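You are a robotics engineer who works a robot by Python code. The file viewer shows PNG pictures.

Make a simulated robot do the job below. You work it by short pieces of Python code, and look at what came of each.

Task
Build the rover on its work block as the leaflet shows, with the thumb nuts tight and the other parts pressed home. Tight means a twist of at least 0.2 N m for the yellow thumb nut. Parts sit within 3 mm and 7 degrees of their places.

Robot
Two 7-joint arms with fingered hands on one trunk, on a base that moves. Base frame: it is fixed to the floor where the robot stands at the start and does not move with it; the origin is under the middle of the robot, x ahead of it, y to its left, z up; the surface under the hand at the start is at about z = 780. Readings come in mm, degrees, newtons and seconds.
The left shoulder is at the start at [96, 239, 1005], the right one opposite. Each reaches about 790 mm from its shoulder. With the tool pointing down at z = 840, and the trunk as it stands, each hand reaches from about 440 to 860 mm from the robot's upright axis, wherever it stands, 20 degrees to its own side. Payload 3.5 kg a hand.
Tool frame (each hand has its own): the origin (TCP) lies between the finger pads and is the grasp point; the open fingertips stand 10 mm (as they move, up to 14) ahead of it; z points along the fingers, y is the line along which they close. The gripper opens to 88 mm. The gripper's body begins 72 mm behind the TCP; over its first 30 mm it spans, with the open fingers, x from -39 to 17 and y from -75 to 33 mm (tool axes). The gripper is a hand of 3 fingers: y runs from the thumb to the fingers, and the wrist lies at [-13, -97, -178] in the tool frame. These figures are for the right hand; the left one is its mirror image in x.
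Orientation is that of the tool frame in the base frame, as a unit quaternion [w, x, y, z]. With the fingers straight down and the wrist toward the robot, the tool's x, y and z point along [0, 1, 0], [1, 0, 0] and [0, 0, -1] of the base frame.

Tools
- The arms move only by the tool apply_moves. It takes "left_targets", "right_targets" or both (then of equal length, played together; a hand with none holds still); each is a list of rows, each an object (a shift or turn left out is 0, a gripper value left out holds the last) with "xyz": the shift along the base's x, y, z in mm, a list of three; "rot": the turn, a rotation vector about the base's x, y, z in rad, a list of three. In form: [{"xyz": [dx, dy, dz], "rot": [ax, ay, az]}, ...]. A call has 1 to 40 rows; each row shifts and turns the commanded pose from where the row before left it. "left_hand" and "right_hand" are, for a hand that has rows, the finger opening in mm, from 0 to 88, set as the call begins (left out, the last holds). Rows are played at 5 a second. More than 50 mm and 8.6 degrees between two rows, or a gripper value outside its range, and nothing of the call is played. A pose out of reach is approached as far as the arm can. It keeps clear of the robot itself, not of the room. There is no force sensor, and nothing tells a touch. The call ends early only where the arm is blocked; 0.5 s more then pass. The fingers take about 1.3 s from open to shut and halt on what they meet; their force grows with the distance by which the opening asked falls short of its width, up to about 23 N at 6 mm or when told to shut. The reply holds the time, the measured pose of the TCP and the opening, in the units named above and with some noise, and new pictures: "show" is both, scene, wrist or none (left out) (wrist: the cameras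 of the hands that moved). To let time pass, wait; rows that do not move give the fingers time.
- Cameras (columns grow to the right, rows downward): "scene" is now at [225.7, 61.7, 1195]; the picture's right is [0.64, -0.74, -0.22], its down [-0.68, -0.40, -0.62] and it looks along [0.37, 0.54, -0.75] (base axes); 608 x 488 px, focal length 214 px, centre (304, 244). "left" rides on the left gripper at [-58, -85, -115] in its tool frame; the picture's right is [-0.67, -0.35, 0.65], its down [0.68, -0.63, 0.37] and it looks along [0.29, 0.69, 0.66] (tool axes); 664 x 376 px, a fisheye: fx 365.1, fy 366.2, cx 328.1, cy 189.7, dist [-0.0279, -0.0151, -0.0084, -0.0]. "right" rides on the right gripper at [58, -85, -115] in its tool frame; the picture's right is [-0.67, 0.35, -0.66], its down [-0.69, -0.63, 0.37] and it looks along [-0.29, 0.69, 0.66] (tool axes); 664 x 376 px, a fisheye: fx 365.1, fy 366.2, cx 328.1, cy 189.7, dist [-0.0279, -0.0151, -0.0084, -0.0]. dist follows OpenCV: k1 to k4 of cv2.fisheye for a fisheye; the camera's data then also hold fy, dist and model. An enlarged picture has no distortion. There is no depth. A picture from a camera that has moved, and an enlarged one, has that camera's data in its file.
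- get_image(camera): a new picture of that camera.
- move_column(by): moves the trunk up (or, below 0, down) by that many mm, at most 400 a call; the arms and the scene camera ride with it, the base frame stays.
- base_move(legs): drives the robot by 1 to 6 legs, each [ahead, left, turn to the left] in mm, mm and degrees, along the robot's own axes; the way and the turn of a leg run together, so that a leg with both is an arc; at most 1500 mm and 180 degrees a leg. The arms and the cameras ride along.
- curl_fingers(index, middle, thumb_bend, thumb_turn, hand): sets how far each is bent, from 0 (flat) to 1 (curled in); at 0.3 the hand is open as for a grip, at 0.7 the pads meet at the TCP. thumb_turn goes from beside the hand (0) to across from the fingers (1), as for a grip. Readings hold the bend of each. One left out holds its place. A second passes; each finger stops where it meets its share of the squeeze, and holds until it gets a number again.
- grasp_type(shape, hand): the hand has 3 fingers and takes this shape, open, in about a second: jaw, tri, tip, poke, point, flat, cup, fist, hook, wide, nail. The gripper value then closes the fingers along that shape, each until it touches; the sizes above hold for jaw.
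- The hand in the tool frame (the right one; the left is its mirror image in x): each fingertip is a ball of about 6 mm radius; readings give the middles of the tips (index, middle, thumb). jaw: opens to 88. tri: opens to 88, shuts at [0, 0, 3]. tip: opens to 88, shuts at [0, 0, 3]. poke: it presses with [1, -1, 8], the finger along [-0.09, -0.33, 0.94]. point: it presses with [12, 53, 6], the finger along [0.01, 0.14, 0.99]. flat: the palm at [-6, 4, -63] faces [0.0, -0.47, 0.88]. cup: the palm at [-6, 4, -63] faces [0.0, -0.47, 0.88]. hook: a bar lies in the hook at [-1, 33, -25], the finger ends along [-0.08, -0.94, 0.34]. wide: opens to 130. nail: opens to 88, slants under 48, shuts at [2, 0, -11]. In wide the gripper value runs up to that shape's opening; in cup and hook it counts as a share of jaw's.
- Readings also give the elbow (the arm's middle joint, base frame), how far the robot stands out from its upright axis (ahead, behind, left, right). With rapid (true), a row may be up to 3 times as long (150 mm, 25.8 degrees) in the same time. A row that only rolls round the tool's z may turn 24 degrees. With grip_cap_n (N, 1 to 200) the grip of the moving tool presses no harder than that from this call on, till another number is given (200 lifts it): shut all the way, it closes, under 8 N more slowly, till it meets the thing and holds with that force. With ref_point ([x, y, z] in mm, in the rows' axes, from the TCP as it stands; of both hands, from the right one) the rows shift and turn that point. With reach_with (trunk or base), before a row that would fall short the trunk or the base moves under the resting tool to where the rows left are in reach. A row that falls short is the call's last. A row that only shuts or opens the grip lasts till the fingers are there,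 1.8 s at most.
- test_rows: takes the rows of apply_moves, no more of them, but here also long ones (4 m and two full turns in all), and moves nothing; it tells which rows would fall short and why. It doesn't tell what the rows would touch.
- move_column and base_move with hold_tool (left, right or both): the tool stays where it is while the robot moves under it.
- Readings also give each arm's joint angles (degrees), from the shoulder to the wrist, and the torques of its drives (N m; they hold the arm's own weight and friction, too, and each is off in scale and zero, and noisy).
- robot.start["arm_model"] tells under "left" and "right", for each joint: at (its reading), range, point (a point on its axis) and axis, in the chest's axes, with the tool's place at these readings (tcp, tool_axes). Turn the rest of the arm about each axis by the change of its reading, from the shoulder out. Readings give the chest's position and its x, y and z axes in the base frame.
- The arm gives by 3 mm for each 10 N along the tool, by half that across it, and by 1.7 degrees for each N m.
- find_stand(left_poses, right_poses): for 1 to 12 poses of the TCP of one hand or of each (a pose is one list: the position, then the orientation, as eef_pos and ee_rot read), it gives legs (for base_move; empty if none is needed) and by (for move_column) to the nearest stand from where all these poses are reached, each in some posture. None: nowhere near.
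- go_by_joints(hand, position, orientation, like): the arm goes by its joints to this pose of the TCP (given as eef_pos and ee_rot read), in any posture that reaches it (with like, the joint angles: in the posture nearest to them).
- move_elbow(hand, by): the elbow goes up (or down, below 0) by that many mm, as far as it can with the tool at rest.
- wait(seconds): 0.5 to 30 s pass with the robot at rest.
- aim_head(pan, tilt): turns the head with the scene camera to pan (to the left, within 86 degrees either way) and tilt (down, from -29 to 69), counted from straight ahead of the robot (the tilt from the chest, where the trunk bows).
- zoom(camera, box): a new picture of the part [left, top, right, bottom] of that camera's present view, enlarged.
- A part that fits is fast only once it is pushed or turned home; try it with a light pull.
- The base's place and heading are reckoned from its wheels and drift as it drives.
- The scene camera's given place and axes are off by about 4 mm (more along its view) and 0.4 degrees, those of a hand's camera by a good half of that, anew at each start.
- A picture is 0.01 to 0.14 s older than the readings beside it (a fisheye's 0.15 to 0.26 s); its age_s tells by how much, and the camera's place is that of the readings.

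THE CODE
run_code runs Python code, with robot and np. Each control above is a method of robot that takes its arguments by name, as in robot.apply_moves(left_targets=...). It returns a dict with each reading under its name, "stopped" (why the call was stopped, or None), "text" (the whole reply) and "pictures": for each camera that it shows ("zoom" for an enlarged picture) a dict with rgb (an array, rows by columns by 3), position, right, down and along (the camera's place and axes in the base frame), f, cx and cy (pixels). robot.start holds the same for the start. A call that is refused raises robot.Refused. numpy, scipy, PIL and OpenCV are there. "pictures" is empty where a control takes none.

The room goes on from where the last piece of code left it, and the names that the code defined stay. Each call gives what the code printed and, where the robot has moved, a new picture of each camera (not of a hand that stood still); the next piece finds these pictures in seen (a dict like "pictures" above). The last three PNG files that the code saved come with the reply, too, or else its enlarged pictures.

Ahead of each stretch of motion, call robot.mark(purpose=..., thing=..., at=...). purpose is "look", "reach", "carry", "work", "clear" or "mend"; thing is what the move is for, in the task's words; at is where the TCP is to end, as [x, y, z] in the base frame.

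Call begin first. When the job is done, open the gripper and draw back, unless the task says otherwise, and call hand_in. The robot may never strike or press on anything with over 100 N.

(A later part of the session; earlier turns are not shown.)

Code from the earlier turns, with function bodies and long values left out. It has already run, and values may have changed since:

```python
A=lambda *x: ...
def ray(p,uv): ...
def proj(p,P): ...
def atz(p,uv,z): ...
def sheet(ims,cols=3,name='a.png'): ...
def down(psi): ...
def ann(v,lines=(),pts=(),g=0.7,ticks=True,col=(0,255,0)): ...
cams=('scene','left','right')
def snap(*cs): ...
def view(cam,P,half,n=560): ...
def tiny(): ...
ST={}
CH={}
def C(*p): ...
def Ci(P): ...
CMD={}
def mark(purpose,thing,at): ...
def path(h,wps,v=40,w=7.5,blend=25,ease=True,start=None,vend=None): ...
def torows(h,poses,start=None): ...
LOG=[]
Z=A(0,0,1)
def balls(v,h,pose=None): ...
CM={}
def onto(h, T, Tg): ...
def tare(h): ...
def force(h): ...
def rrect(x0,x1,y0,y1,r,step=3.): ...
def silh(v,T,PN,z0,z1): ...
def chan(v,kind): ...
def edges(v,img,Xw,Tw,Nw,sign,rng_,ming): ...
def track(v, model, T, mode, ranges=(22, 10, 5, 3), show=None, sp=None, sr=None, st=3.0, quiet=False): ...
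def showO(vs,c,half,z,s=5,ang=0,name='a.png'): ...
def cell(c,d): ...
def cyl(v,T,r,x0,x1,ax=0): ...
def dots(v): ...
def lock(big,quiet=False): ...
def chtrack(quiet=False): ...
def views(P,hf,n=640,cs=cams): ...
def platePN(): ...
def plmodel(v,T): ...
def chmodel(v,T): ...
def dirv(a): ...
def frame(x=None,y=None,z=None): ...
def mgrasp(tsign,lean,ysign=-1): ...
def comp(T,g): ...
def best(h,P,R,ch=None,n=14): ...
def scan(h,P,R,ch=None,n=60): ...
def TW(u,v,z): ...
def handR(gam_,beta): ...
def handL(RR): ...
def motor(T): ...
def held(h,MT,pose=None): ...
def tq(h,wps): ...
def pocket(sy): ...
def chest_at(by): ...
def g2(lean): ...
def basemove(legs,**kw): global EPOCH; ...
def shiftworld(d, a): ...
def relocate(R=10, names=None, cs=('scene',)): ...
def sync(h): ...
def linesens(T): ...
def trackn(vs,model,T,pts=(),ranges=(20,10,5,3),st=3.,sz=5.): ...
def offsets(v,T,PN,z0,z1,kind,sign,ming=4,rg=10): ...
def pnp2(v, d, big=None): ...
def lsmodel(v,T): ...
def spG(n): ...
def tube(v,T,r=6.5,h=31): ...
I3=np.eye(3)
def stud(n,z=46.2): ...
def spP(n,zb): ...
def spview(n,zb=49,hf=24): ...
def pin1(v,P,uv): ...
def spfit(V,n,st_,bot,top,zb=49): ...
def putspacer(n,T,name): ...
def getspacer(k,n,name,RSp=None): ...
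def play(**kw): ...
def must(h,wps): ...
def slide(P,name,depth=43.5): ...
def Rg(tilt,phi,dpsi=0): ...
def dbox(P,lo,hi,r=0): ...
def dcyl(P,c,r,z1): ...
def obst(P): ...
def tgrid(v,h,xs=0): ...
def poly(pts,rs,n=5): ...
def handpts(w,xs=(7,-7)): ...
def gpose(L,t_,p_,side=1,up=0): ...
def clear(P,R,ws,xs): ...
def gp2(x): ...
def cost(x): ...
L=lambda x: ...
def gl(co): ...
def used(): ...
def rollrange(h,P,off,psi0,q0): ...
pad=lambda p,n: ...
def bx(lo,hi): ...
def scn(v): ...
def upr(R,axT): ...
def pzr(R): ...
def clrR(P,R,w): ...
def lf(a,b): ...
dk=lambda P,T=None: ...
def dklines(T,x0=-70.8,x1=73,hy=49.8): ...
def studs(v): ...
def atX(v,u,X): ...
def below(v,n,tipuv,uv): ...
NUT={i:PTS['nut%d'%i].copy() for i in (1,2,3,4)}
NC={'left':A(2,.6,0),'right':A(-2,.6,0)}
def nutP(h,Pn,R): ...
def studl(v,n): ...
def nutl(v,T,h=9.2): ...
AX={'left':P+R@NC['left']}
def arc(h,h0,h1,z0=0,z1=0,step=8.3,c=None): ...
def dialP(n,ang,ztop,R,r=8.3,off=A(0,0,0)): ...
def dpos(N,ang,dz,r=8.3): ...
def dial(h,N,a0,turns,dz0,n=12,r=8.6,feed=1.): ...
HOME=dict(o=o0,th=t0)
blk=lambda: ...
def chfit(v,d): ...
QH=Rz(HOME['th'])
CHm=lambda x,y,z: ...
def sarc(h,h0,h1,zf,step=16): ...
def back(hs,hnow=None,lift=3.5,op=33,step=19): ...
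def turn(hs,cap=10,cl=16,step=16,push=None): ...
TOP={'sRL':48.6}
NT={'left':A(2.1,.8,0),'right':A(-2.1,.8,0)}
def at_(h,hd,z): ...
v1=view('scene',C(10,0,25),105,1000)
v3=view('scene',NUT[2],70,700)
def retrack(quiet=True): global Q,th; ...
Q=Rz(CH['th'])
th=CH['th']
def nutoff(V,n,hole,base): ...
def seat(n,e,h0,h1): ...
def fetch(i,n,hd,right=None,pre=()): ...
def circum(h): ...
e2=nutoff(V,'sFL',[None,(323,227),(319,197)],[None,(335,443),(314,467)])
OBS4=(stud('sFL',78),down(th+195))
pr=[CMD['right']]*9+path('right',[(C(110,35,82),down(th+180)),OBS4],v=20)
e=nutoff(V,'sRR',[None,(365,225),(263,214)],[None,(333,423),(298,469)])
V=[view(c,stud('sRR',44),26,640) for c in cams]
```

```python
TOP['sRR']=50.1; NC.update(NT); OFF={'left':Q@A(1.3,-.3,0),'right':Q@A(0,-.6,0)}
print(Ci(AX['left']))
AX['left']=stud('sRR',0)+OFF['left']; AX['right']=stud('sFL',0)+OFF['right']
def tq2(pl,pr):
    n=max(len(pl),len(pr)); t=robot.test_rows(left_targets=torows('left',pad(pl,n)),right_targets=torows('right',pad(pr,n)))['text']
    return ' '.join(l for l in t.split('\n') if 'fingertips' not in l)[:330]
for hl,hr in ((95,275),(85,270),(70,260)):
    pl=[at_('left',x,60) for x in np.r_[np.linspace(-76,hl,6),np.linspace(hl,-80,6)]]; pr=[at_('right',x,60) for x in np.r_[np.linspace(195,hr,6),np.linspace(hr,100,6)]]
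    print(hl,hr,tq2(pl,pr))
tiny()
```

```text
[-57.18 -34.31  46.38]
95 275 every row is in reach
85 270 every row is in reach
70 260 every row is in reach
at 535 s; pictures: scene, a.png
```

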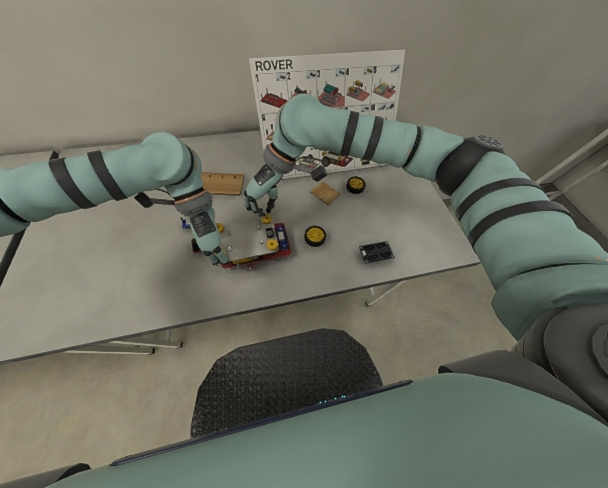

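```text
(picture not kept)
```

```python
EO={'left':lambda hd:A(1.4,.9-1.6*np.sin(np.radians(hd)),0),'right':lambda hd:A(0,-.6,0)}
def at_(h,hd,z,c=None): R=down(HOME['th']+hd); c=AX[h] if c is None else c; return (nutP(h,A(*c[:2],CH['o'][2]+z)+QH@EO[h](hd),R),R)
def sarc(h,h0,h1,zf,n,cf=None):
    w=np.r_[.3,.72,np.ones(n-4),.72,.3]; s=np.cumsum(w)/w.sum(); return [at_(h,h0+(h1-h0)*t,zf(t),cf(t) if cf else None) for t in s]
def hdof(h): return (pzr(CMD[h][1])-HOME['th']+(180 if h=='left' else 0))%360-(180 if h=='left' else 0)
PAIR={'left':'sRR','right':'sFL'}; HR={'left':(87,-78),'right':(270,105)}
for h in PAIR: AX[h]=stud(PAIR[h],0)
mark('work','thumb nuts',stud('sRR',54)); P,R=CMD['left']; zl=TOP['sRR']; zr=TOP['sFL']
play(left=[(P,R),(P+3*Z,R),(P+9*Z,R),at_('left',hdof('left')+4,zl+11.5)],lh=30,cap=200,quiet=True)
z0=Ci(CMD['right'][0])[2]
pl=sarc('left',hdof('left'),87,lambda t:zl+11.5,13); pr=sarc('right',hdof('right'),270,lambda t:z0+(zr+11.5-z0)*t,13)
play(left=pl+[at_('left',87,zl+10)]*2,right=pr+[at_('right',270,zr+10)]*2,lh=13,rh=13,rapid=True); print(ST['left_fingertips'],ST['right_fingertips'])
snap(); V=[view(c,stud(n,50),26,640) for c,n in (('left','sRR'),('right','sFL'),('scene','sFL'))]
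sheet([ann(v,[(l,(255,0,255)) for l in balls(v,h)]+nutl(v,(I3,stud(PAIR[h],50.1))),g=0.8) for v,h in zip(V,('left','right','right'))],3,'a.png')
```

```text
left t 539.9 at [226.3 665.9 871.3] err [-0.75  0.62  0.18] rot [-0.32 -0.05 -0.2 ] w 13.1 q [  78   55  -79  142   74 -114  139] elb [  72.  926. 1083.] trunk -198.0
right t 539.9 at [340.6 587.8 871.2] err [-0.71  0.57 -0.02] rot [-0.12  0.23  0.07] w 12.4 q [  88   19  -70   58  162 -136  -70] elb [ 328.  360. 1078.] trunk -198.0
[[-5.0, 12.6, 3.4], [8.9, 12.2, 3.1], [0.2, -12.7, 2.1]] [[5.1, 12.3, 3.6], [-10.2, 12.1, 3.2], [0.0, -13.2, 1.8]]
at 540 s; pictures: scene, right, left, a.png
```

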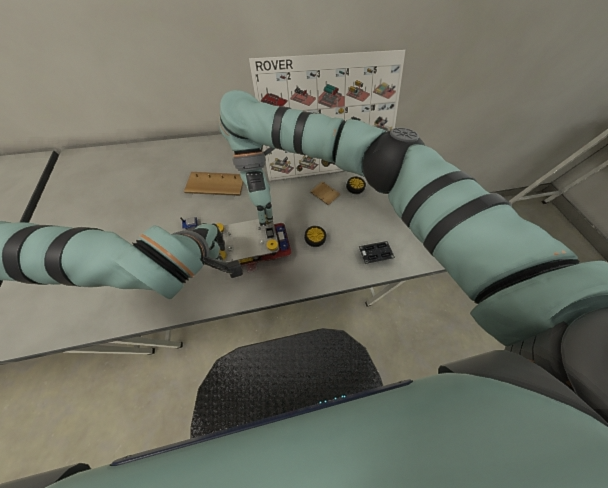

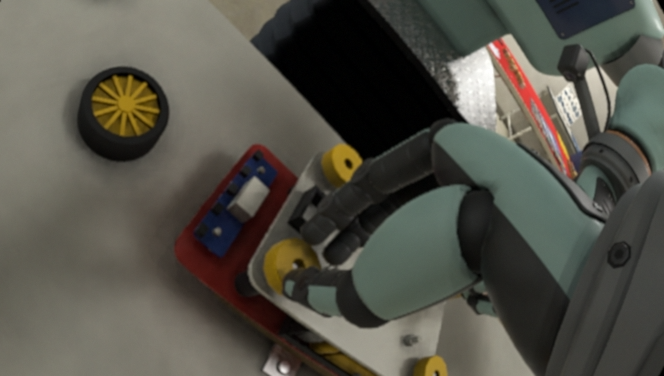

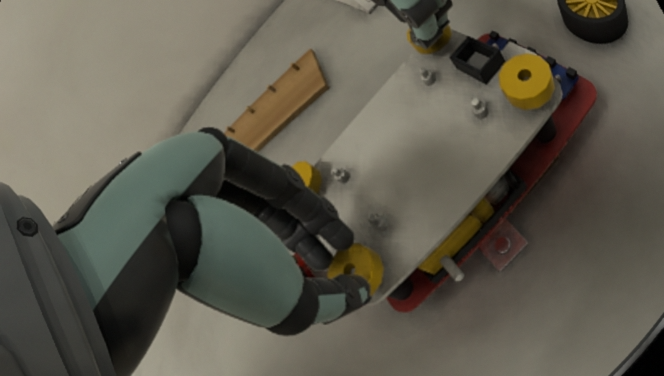

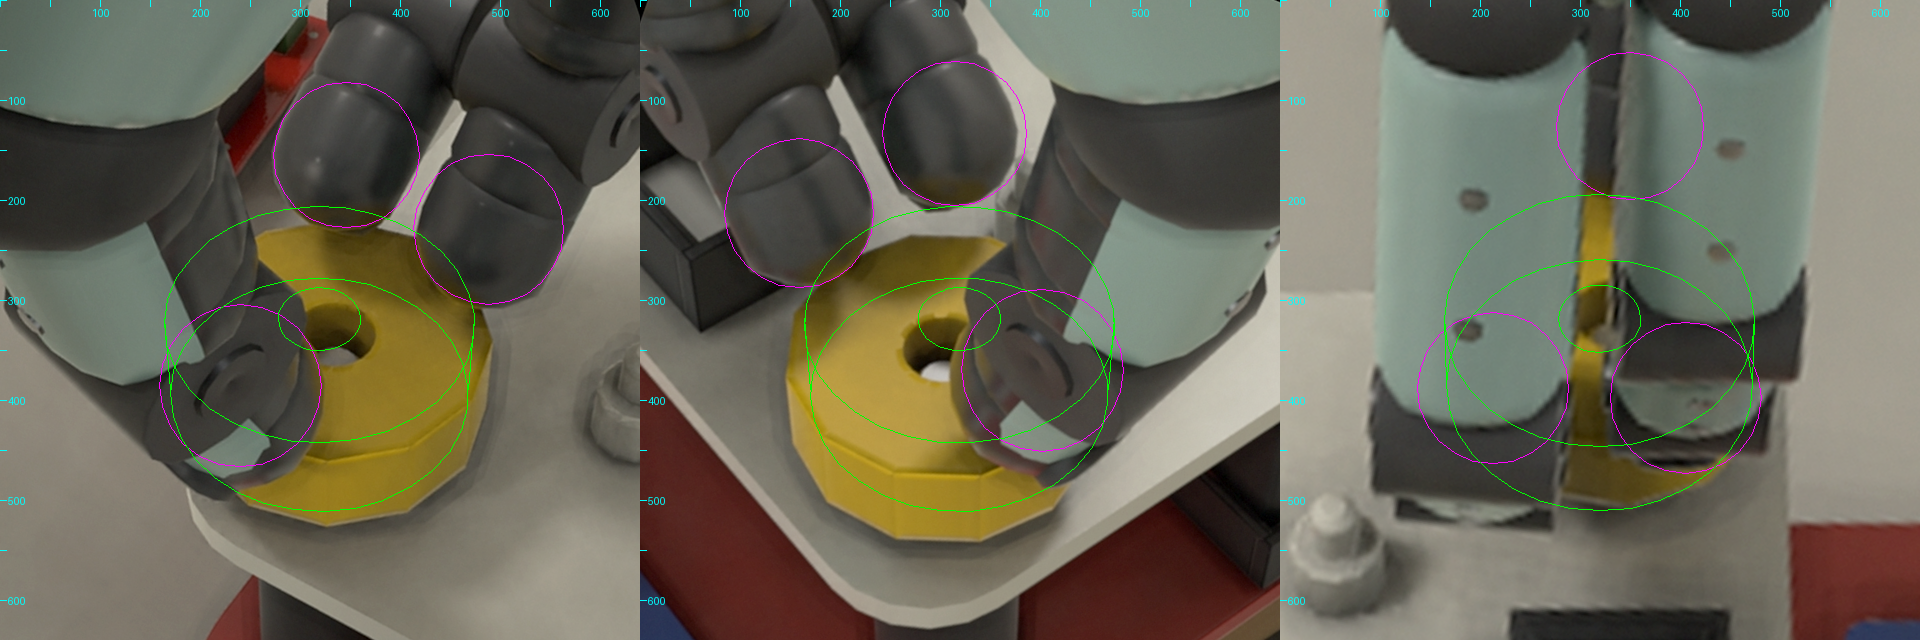

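```python
AX['left']=AX['left']+Q@A(1,.4,0); AX['right']=AX['right']+Q@A(1.5,.6,0); HR['right']=(267,103)
for h in PAIR: tare(h)
play(**{h:[at_(h,HR[h][0],TOP[PAIR[h]]+z_) for z_ in (9,6.5,4.6,4.4)] for h in PAIR},quiet=True)
for h in PAIR: force(h)
A0=dict(AX); A1={h:CHm(*CM[PAIR[h]][:2],0)+QH@A(.7,0,0) for h in PAIR}; print({h:(A1[h]-A0[h])@QH for h in PAIR})
kw={h:sarc(h,*HR[h],lambda t:TOP[PAIR[h]]+4.4-.45*t,15,lambda t:A0[h]+(A1[h]-A0[h])*t) for h in PAIR}; AX.update(A1)
play(**{h:p+[p[-1]] for h,p in kw.items()},rapid=True)
CH.update(o=HOME['o'].copy(),th=HOME['th']); Q=QH; th=HOME['th']
for h in PAIR: TOP[PAIR[h]]-=.45
def pairview(name='a.png',extra=True):
    snap(); V=[view(h,stud(PAIR[h],TOP[PAIR[h]]),24,560) for h in PAIR]+[view('scene',C(10,0,25),105,560)]
    ims=[ann(v,[(l,(255,0,255)) for l in balls(v,h)]+nutl(v,(I3,stud(PAIR[h],TOP[PAIR[h]]))),g=0.8) for v,h in zip(V,PAIR)]+[ann(V[2],dklines((Q,C(0,0,34.5))),g=.8)]
    sheet(ims,3,name); return V
V=pairview(); print(ST['left_fingertips'],ST['right_fingertips'])
```

```text
push(chassis axes) [-1.4 -2.2 -8.7] moved [-0.18 -0.2  -2.11] asked [ 1.   0.4 -5.6] tips [[-4.8, 13.2, 3.5], [8.9, 12.2, 3.1], [0.2, -12.7, 2.1]]
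  push(chassis axes) [ 2.3  1.4 -8.9] moved [-0.49 -0.8  -2.44] asked [ 1.53  0.49 -5.6 ] tips [[5.1, 12.3, 3.6], [-9.1, 11.4, 2.7], [-0.7, -13.2, 3.0]]
{'left': array([-1.49,  4.9 ,  0.  ]), 'right': array([ 1.23, -0.23,  0.  ])}
left t 544.9 at [233.3 671.8 869.6] err [-1.24 -1.36  4.53] rot [-0.16 -0.05  0.32] w 13.7 q [  87   49  -80   98  155 -105  -72] elb [ 112.  901. 1108.] trunk -198.0
right t 544.9 at [338.3 588.2 867.6] err [-1.06  0.34  2.43] rot [ 0.36 -0.06  0.4 ] w 13.1 q [  80   39  -73  117   70 -100  113] elb [ 350.  248. 1060.] trunk -198.0
[[-5.5, 11.1, 3.2], [9.2, 16.3, 4.6], [0.2, -12.7, 2.1]] [[5.1, 12.3, 3.6], [-8.5, 11.7, 3.0], [0.5, -12.4, 1.7]]
at 545 s; pictures: scene, right, left, a.png
```

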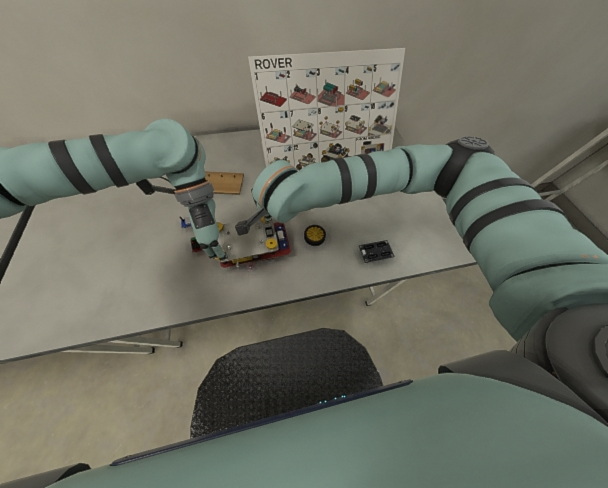

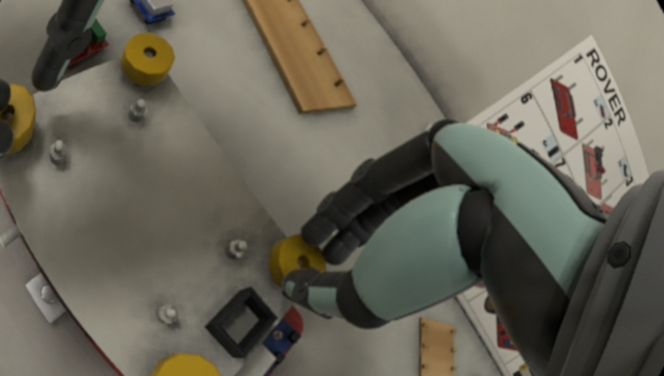

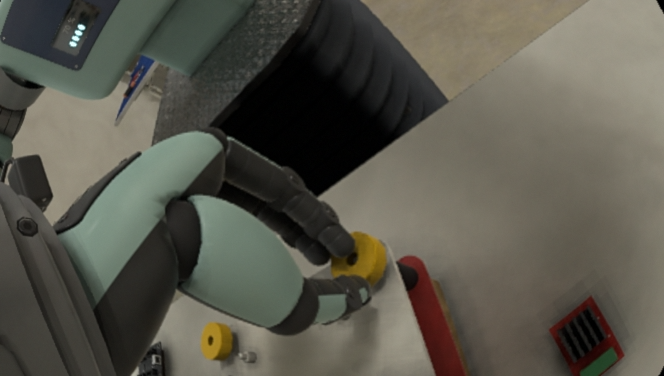

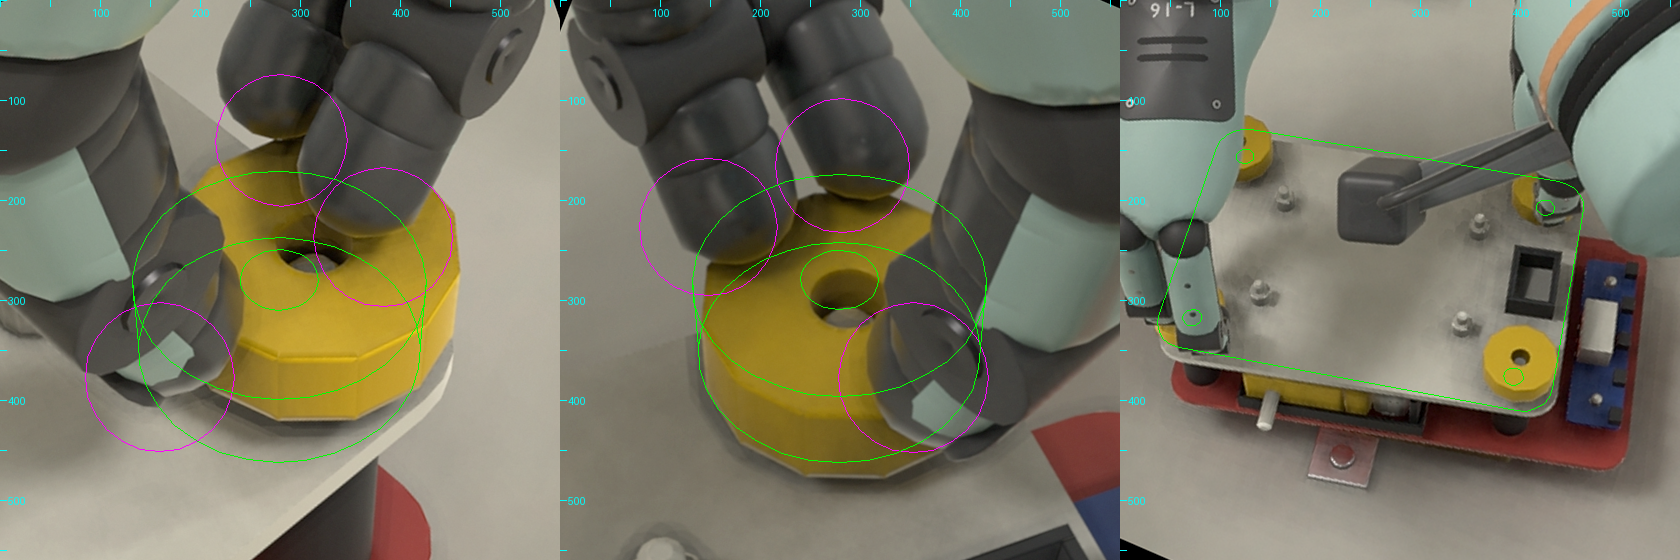

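```python
CH.update(o=HOME['o']+QH@A(0,-3,0),th=HOME['th']+2.3); retrack()
v1=view('scene',C(10,0,25),105,1000); sheet([ann(v1,dklines((Q,C(0,0,34.5))),pts=[stud('sFR',50.2),C('pL'),C('pR')],g=.8)],1,'a.png')
print({h:(A0[h]-stud(PAIR[h],0))@QH for h in PAIR})
```

```text
vs home [ 0.4 -1.6] 1.71 54
Traceback (most recent call last):
  File "code171", line 2, in <module>
    v1=view('scene',C(10,0,25),105,1000); sheet([ann(v1,dklines((Q,C(0,0,34.5))),pts=[stud('sFR',50.2),C('pL'),C('pR')],g=.8)],1,'a.png')
                                                                                                       ~^^^^^^
  File "code22", line 18, in C
    def C(*p): return CH['o']+Rz(CH['th'])@A(*p)
                                           ~^^^^
  File "code6", line 7, in <lambda>
    A=lambda *x: np.array(x[0] if len(x)==1 else x,float)
                 ~~~~~~~~^^^^^^^^^^^^^^^^^^^^^^^^^^^^^^^^
ValueError: could not convert string to float: 'pL'
at 545 s; pictures: 1383_zoom.png, 1384_zoom.png
```

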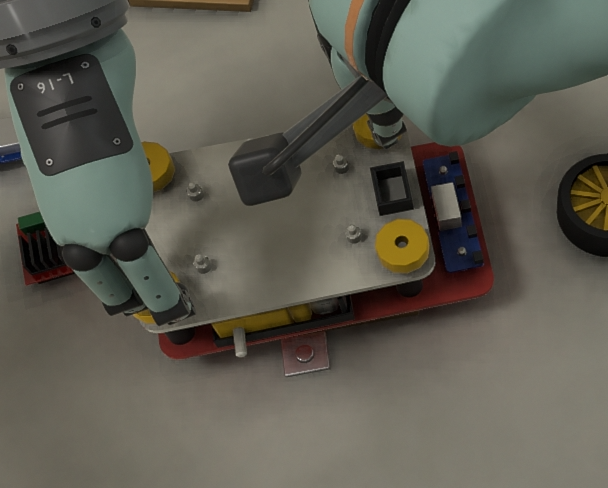

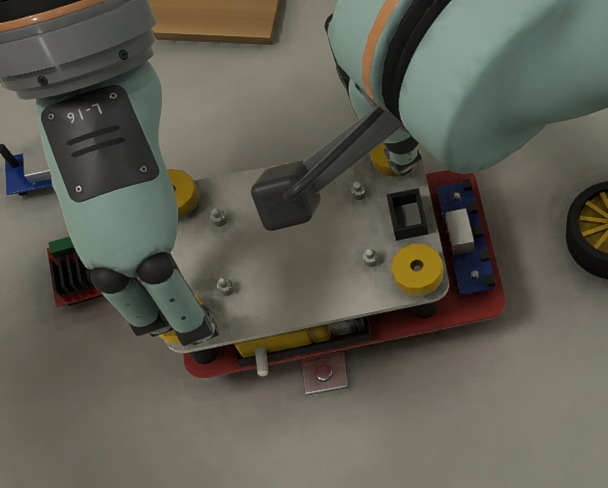

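```python
EO={'left':lambda hd:A(1.6,.9-1.5*np.sin(np.radians(hd)),0),'right':lambda hd:A(.9,-.9-.9*np.sin(np.radians(hd)),0)}
ZP={'left':4.6,'right':4.6}; ZMIN=43.7
def cycle(hs=None):
    kw={}
    for h in hs or PAIR:
        n=PAIR[h]; AX[h]=stud(n,0); zt=TOP[n]; P,R=CMD[h]; a,b=HR[h]; dz=abs(a-b)/360
        kw[h]=[(A(*P[:2],CH['o'][2]+zt+10),R)]+sarc(h,hdof(h),a,lambda t:zt+11.5,12)+[at_(h,a,zt+8),at_(h,a,zt+ZP[h])]+sarc(h,a,b,lambda t:zt+ZP[h]-dz*t,14)
        TOP[n]=max(ZMIN,zt-dz)
    play(**kw,rapid=True,quiet=True); print(ST['t'],[np.round(circum(h)[:2],1) for h in kw],[int(ST[h+'_elbow'][2]) for h in kw],end=''); retrack()
for i in range(3): cycle()
V=pairview(); print(TOP)
```

```text
551.2 [array([2.3, 0.8]), array([-0.1,  1.1])] [1120, 1057]  vs home [ 0.2 -1.5] 1.69 55
557.5 [array([0.1, 1.2]), array([-2.6,  1.5])] [1130, 1063]  vs home [ 0.4 -1.5] 1.6 58
563.9 [array([2.8, 1.1]), array([-2.6,  0.5])] [1137, 1069]  vs home [ 0.5 -1.1] 1.45 56
{'sRL': 48.15, 'sFR': 50.2, 'sFL': 48.38333333333333, 'sRR': 48.27499999999999}
at 564 s; pictures: scene, a.png
```

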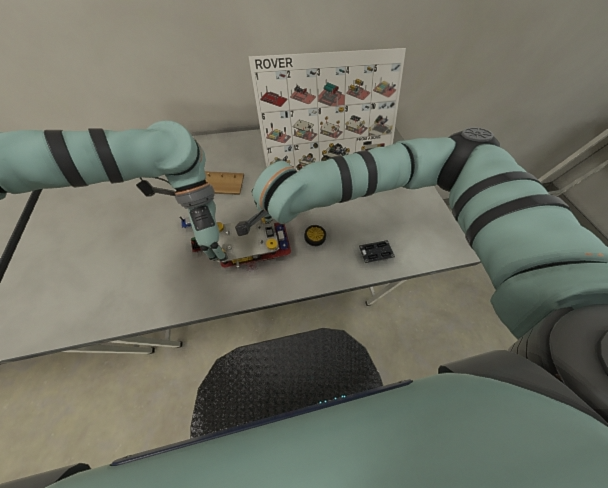

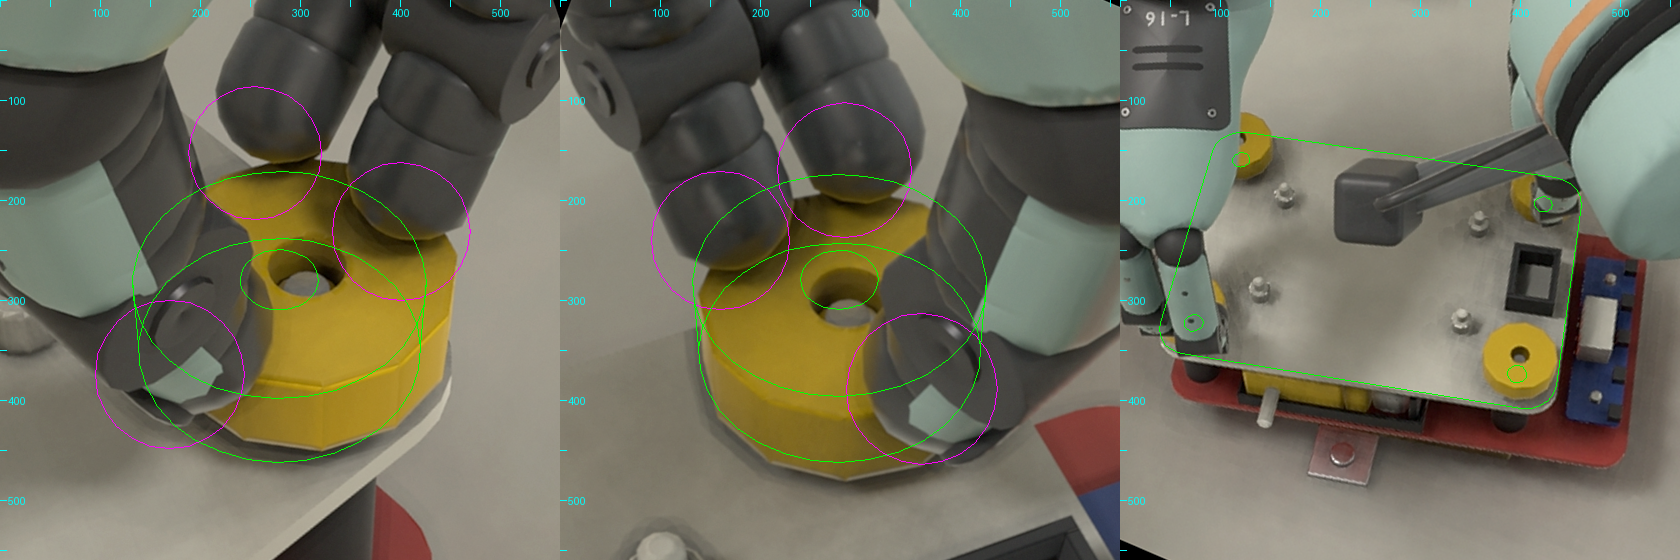

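```python
TOP['sRR']=49.1; TOP['sFL']=48.5
for i in range(4): cycle()
V=pairview(); print(TOP)
```

```text
570.4 [array([1.9, 0.7]), array([-2.6,  0.5])] [1142, 1075]  vs home [-0.5  0.1] 0.4 56
576.7 [array([2.8, 1.5]), array([-2.6,  0.5])] [1149, 1079]  vs home [-0.9  1.2] -0.69 59
583.5 [array([0.2, 1.1]), array([-1.6,  0.8])] [1240, 1080]  vs home [-0.5  1.4] 0.25 53
589.8 [array([1.8, 0.6]), array([-2.5,  0.9])] [1244, 1083]  vs home [-0.5  1.3] 0.27 57
{'sRL': 48.15, 'sFR': 50.2, 'sFL': 46.67777777777778, 'sRR': 47.26666666666666}
at 590 s; pictures: scene, left, a.png
```

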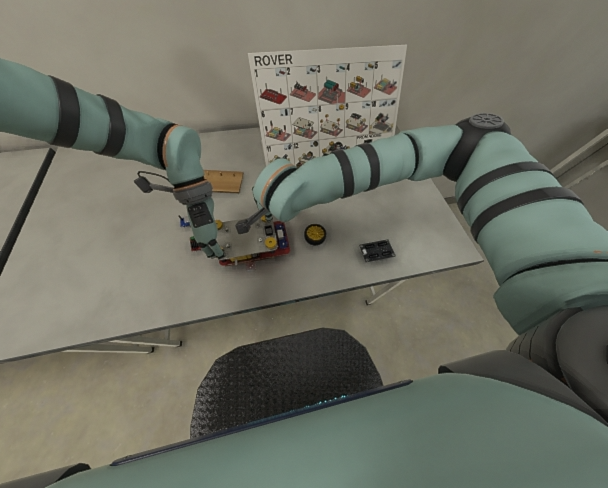

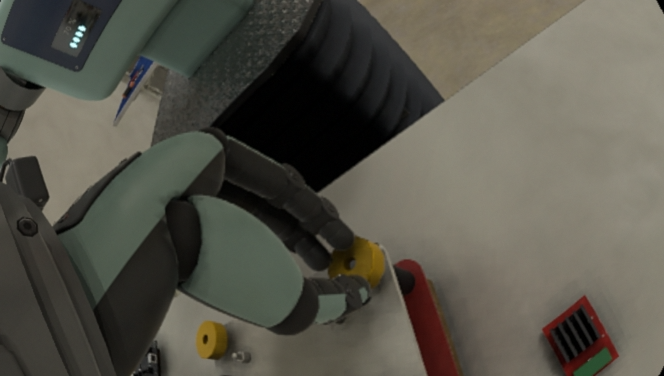

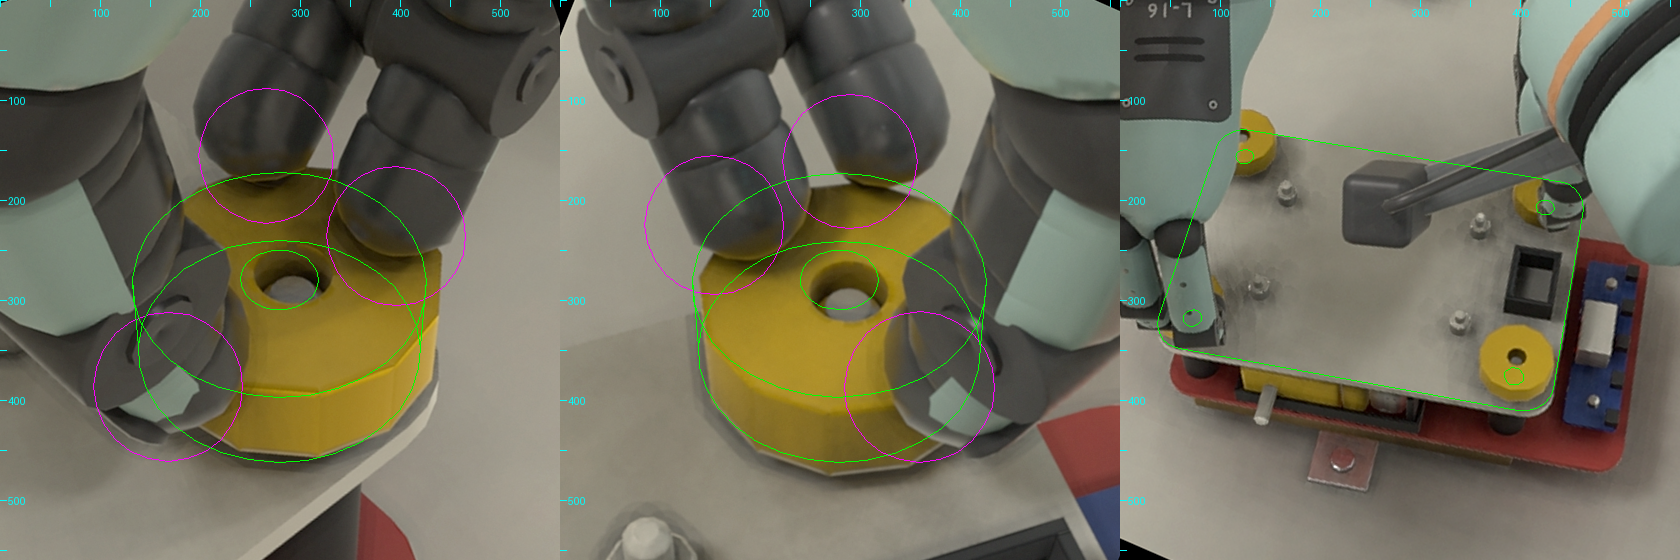

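```python
for r in LOG[-7:]: print(r['t'],np.round(r['left_joint angles']),np.round(r['right_joint angles']),r['trunk travel left (down, up)'],r['chest position'],r['left_joint torques'][4:],r['right_joint torques'][4:])
ims=[]
for c,n in (('right','sRR'),('right','sRL'),('left','sFR'),('left','sRR'),('right','sFL'),('scene','sFR')):
    try: v=view(c,stud(n,42),24,560); ims.append(ann(v,[],g=.7))
    except Exception as e: print(c,n,e)
sheet(ims,3,'a.png')
```

```text
551.2 [  88.   49.  -83.   98.  155. -102.  -74.] [  79.   39.  -73.  117.   69. -100.  113.] [-198.0, 256.0] [-80.8, 444.4, 1120.9] [-0.18, 0.04, -0.08] [0.74, -0.02, -0.06]
557.5 [ 91.  49. -87.  98. 156. -99. -77.] [ 80.  39. -75. 117.  70. -99. 114.] [-198.0, 256.0] [-80.7, 443.4, 1120.3] [-0.62, -0.29, -0.07] [0.42, -0.19, -0.16]
563.9 [ 94.  49. -91.  98. 157. -97. -79.] [ 82.  40. -76. 117.  70. -98. 115.] [-198.0, 256.0] [-79.9, 443.9, 1118.3] [-0.23, -0.12, 0.04] [0.31, -0.14, -0.07]
570.4 [ 95.  49. -92.  98. 157. -96. -81.] [ 83.  40. -77. 117.  70. -97. 115.] [-198.0, 256.0] [-79.7, 444.3, 1118.3] [-0.2, -0.15, 0.07] [0.24, 0.03, -0.05]
576.7 [ 96.  49. -94.  97. 158. -95. -82.] [ 83.  40. -78. 117.  69. -96. 116.] [-198.0, 256.0] [-79.6, 444.7, 1119.5] [-0.51, -0.41, 0.07] [0.19, -0.31, -0.13]
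583.5 [ 120.   40. -129.   96.  -44.   76.   26.] [ 84.  40. -79. 117.  70. -96. 116.] [-198.0, 256.0] [-79.5, 443.8, 1118.0] [-0.48, -0.19, 0.0] [0.3, -0.15, -0.08]
589.8 [ 122.   40. -129.   97.  -43.   76.   26.] [ 86.  41. -79. 118.  70. -95. 116.] [-198.0, 256.0] [-77.3, 445.1, 1115.0] [-0.23, 0.06, 0.02] [0.23, -0.1, -0.05]
at 590 s; pictures: a.png
```

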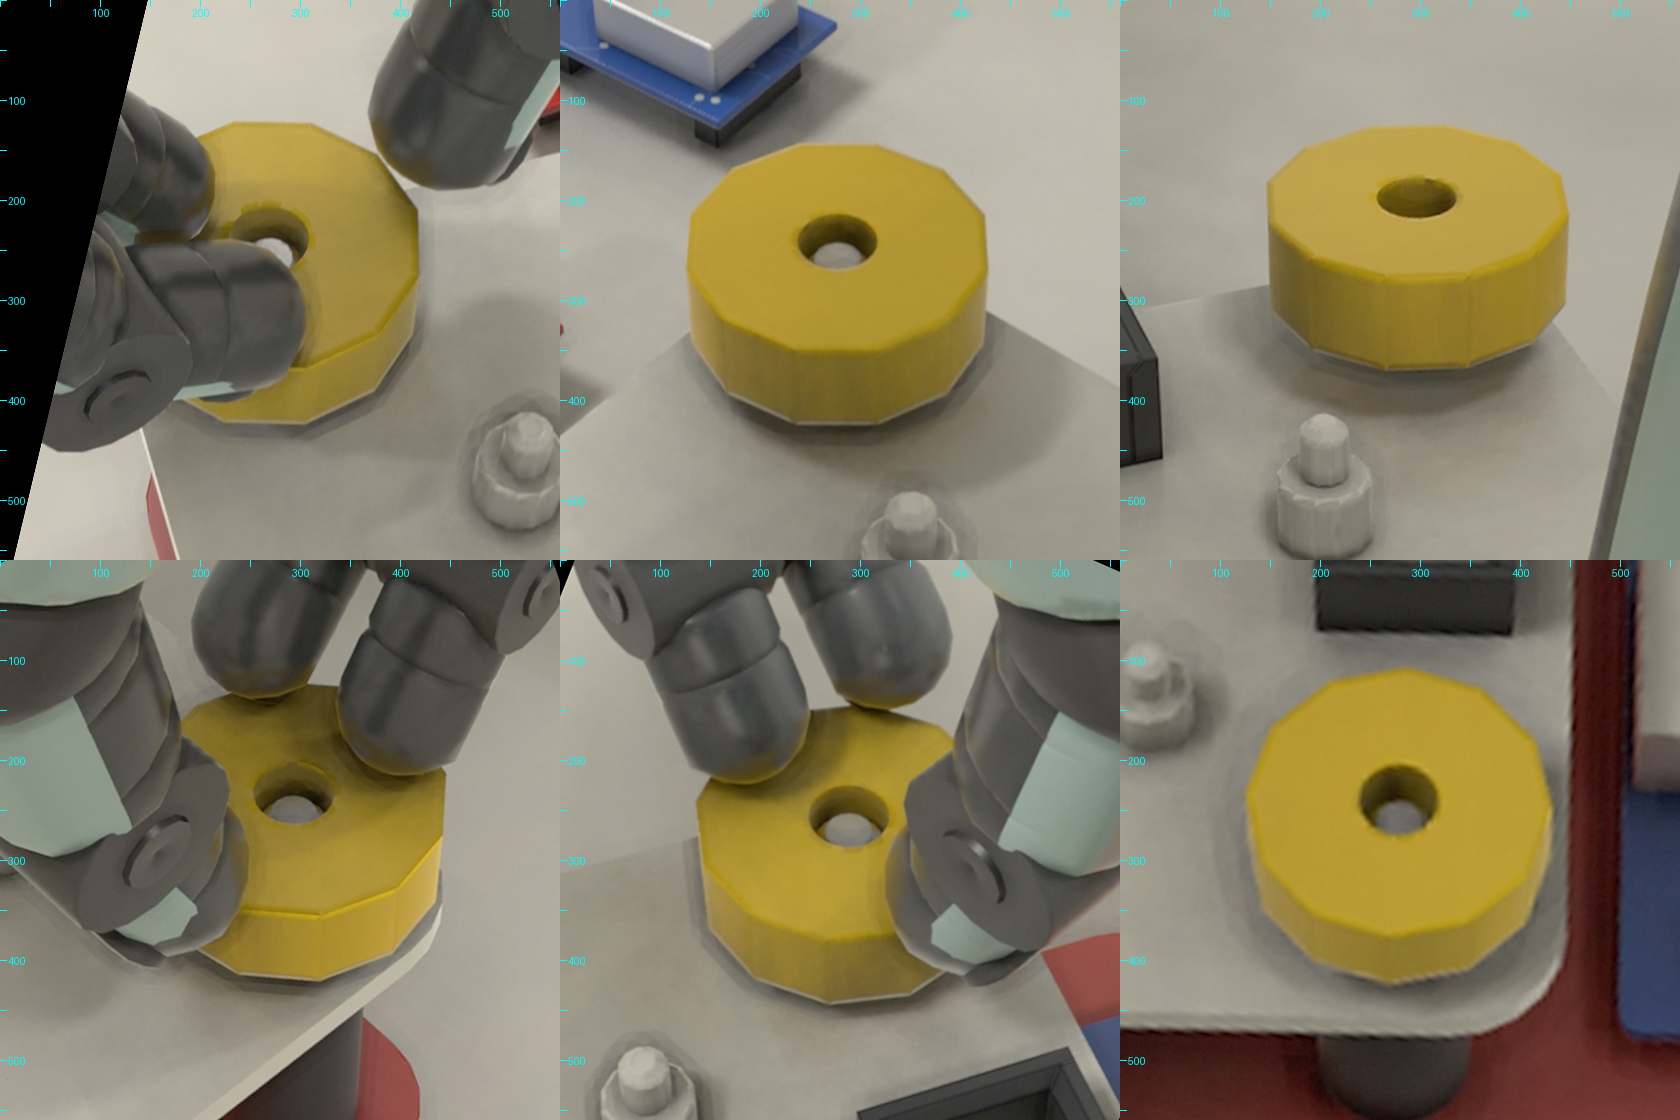

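```python
def ntop(v,n,pinuv,uv):
    s=np.sign(CM[n][:2]); w=pin1(v,C(s[0]*37-.6,s[1]*21,44.7),pinuv); d=ray(w,uv); o=w['position']; S=stud(n,0); k=((S-o)[:2]@d[:2])/(d[:2]@d[:2]); return round((o+k*d)[2]-CH['o'][2],2)
for c,n,pu,u in (('right','sRR',(532,424),(271,236)),('right','sRL',(352,503),(278,241)),('left','sFR',(204,423),(297,198)),('right','sFL',(85,498),(289,256))): print(n,ntop(view(c,stud(n,42),24,560),n,pu,u))
ims=[ann(view('scene',lf(a_,b_),h_,640),[],g=1) for a_,b_,h_ in ((.68,.57,32),(.88,.6,32),(.1,.85,40))]; sheet(ims,3,'a.png')
```

```text
sRR 48.53
sRL 47.87
sFR 49.47
sFL 47.17
at 590 s; pictures: a.png
```

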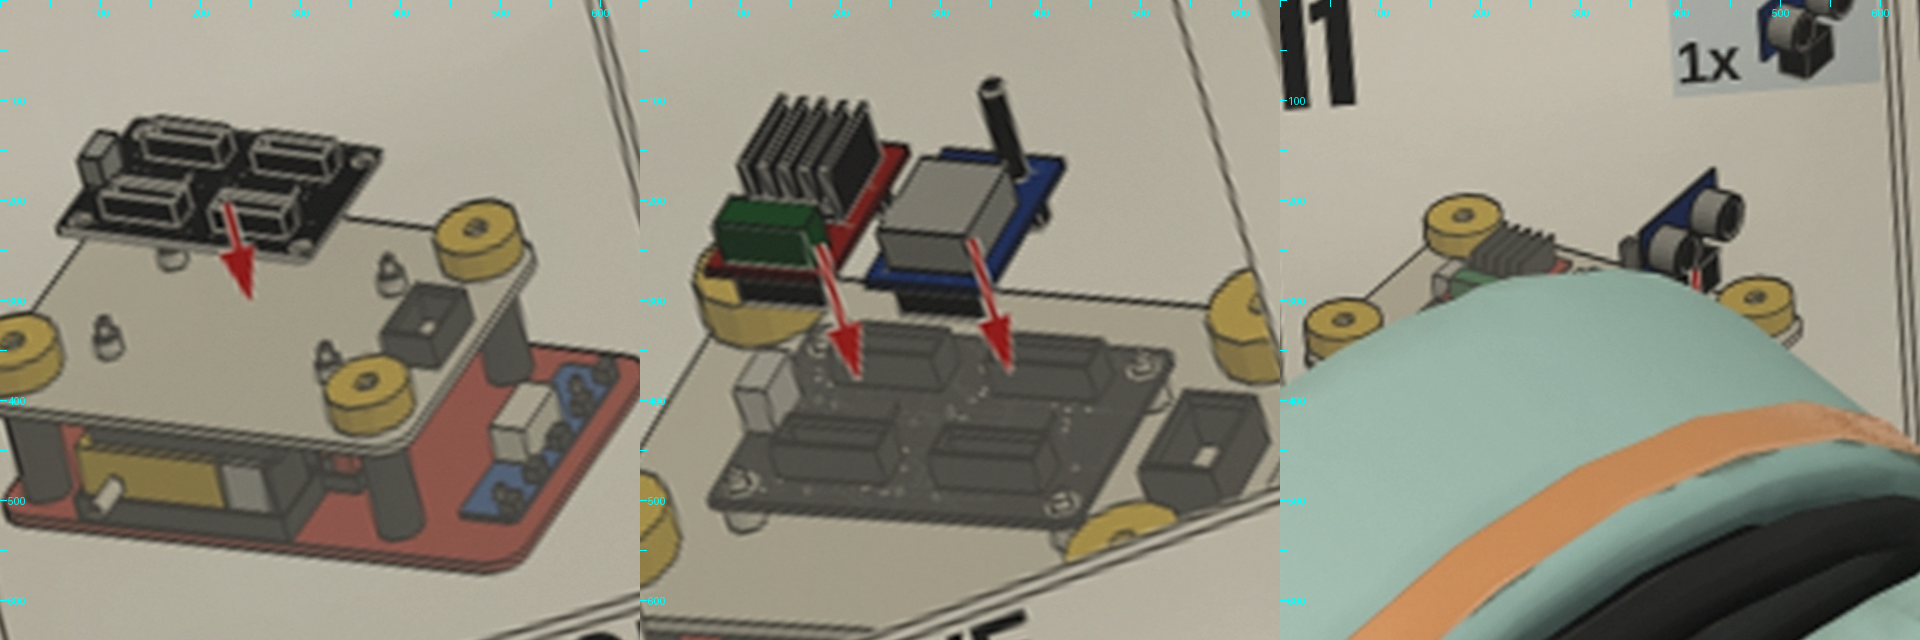

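```python
TOP.update(sRR=48.6,sFL=47.6,sRL=48.0,sFR=49.8); NC.update(left=A(2.1,-1,0),right=A(-2.1,-1,0))
ET={'left':[(-78,-.2,-.8),(87,1.5,-.6)],'right':[(103,-1.5,-2),(267,.9,0)]}
def eo(h): return lambda hd:A(*[np.interp(hd,A(ET[h])[:,0],A(ET[h])[:,k]) for k in (1,2)],0)
EO={h:eo(h) for h in ET}; ZP={'left':4.0,'right':4.0}
def windback(hs=None,op=None):
    kw={}
    for h in hs or PAIR:
        n=PAIR[h]; AX[h]=stud(n,0); zt=TOP[n]; P,R=CMD[h]; a,b=HR[h]
        kw[h]=[(A(*P[:2],CH['o'][2]+zt+10),R)]+sarc(h,hdof(h),a,lambda t:zt+11.5,12)+[at_(h,a,zt+9.5),at_(h,a,zt+6.5),at_(h,a,zt+ZP[h])]
        if op: kw[h[0]+'h']=op
    play(**kw,rapid=True,quiet=True)
def stroke(hs=None,eff=1):
    kw={}
    for h in hs or PAIR:
        n=PAIR[h]; zt=TOP[n]; a,b=HR[h]; dz=eff*abs(a-b)/360; kw[h]=sarc(h,a,b,lambda t:zt+ZP[h]-dz*t,22); TOP[n]=max(ZMIN,zt-dz)
    play(**kw,quiet=True)
def nv(): snap(); return [view(h,stud(PAIR[h],TOP[PAIR[h]]+2),22,560) for h in PAIR]
windback(); Va=nv(); stroke(); Vb=nv(); retrack(); sheet([ann(v,[],g=.7) for v in Va+Vb],2,'a.png'); print(ST['left_joint angles'],ST['left_fingertips'],ST['right_fingertips'])
```

```text
vs home [-0.3  1. ] -0.09 58
[121.4, 41.4, -128.3, 99.1, -44.1, 74.4, 27.9] [[-6.0, 11.8, 3.2], [9.6, 13.6, 4.2], [-0.3, -12.9, 2.6]] [[5.2, 12.2, 4.3], [-8.9, 13.2, 3.9], [0.5, -12.4, 1.7]]
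at 598 s; pictures: scene, left, a.png
```

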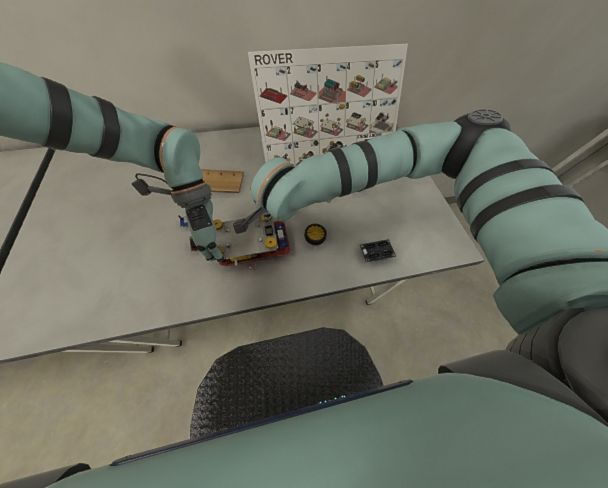

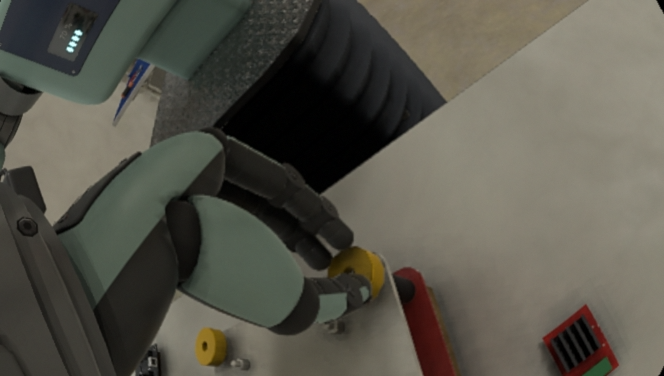

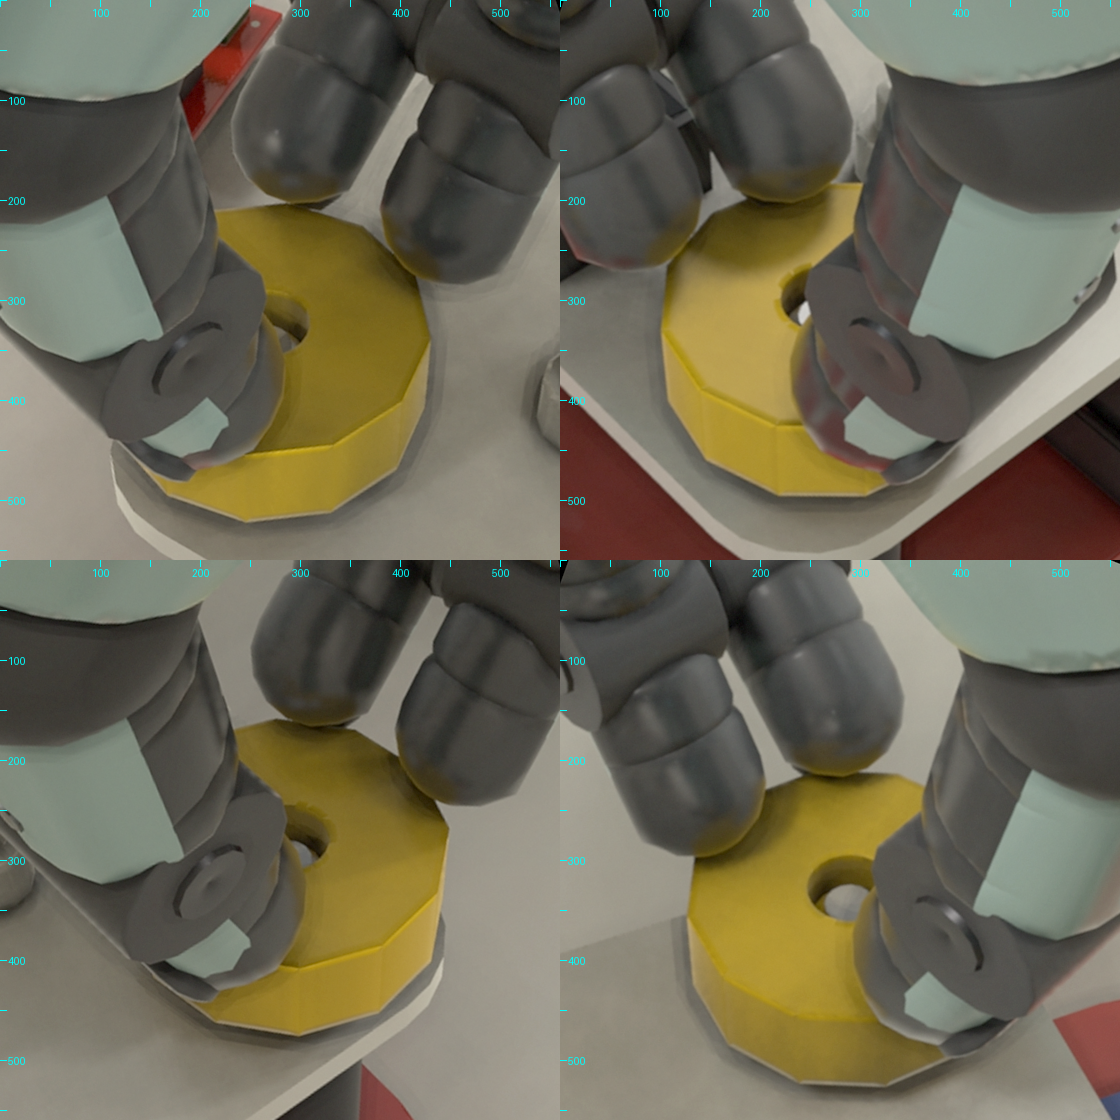

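```python
vs=[view(c,stud(n,42),24,560) for c,n in (('right','sRR'),('right','sFL'),('left','sRR'))]; sheet([ann(v,[],g=.7) for v in vs],3,'a.png')
```

```text
at 598 s; pictures: a.png
```

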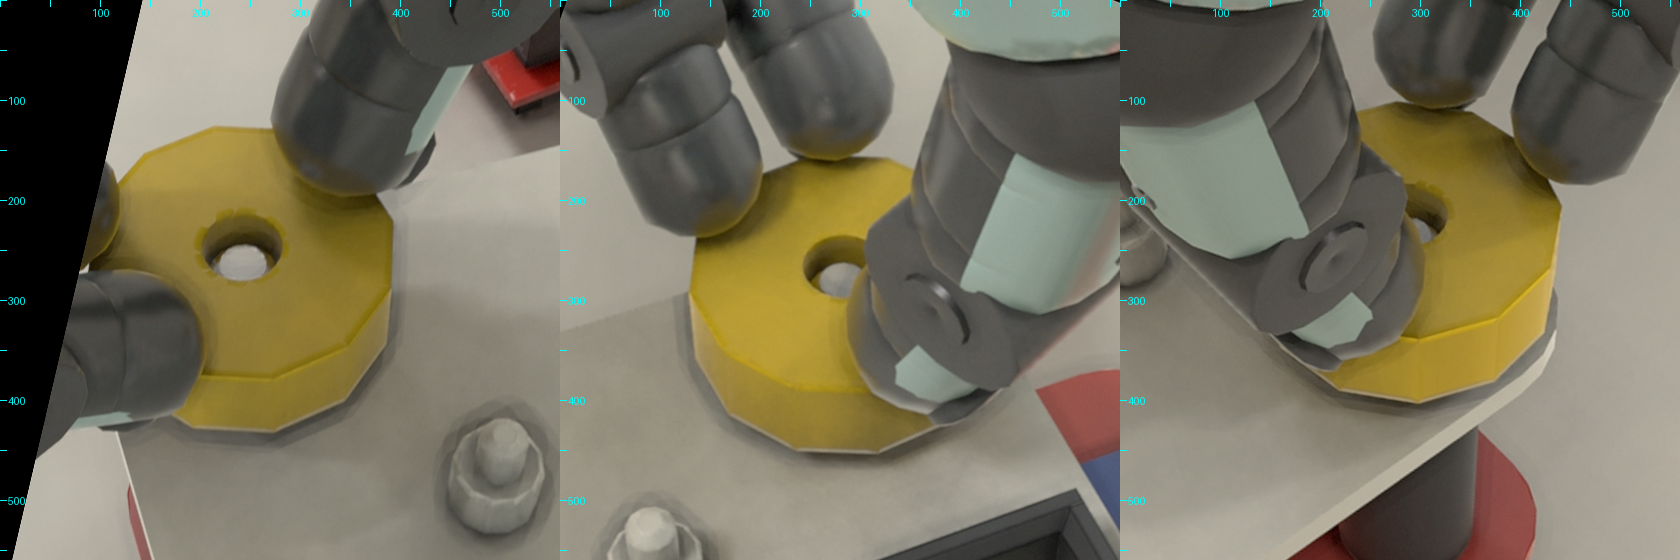

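```python
NC.update(left=A(2.1,-.3,0),right=A(-2.1,-.3,0))
ET={'left':[(-78,0,-1.1),(87,1.2,-1.2)],'right':[(103,-1.6,-1.8),(267,-1,.3)]}; EO={h:eo(h) for h in ET}
for i in range(4): windback(); stroke(); retrack()
vs=[view(c,stud(n,42),24,560) for c,n in (('right','sRR'),('right','sFL'),('left','sRR'))]; sheet([ann(v,[],g=.7) for v in vs],3,'a.png'); print(TOP,ST['left_joint angles'],ST['chest position'])
```

```text
vs home [-0.1  0.7] -0.95 51
  vs home [-0.   0.7] -1.09 54
  vs home [ 0.1 -0.1] -1.51 52
  vs home [ 0.2 -0.8] -1.96 48
{'sRL': 48.0, 'sFR': 49.8, 'sFL': 45.32222222222222, 'sRR': 46.30833333333332} [119.7, 41.1, -128.0, 98.2, -44.7, 74.2, 27.8] [-79.9, 445.0, 1120.3]
at 633 s; pictures: scene, right, a.png
```

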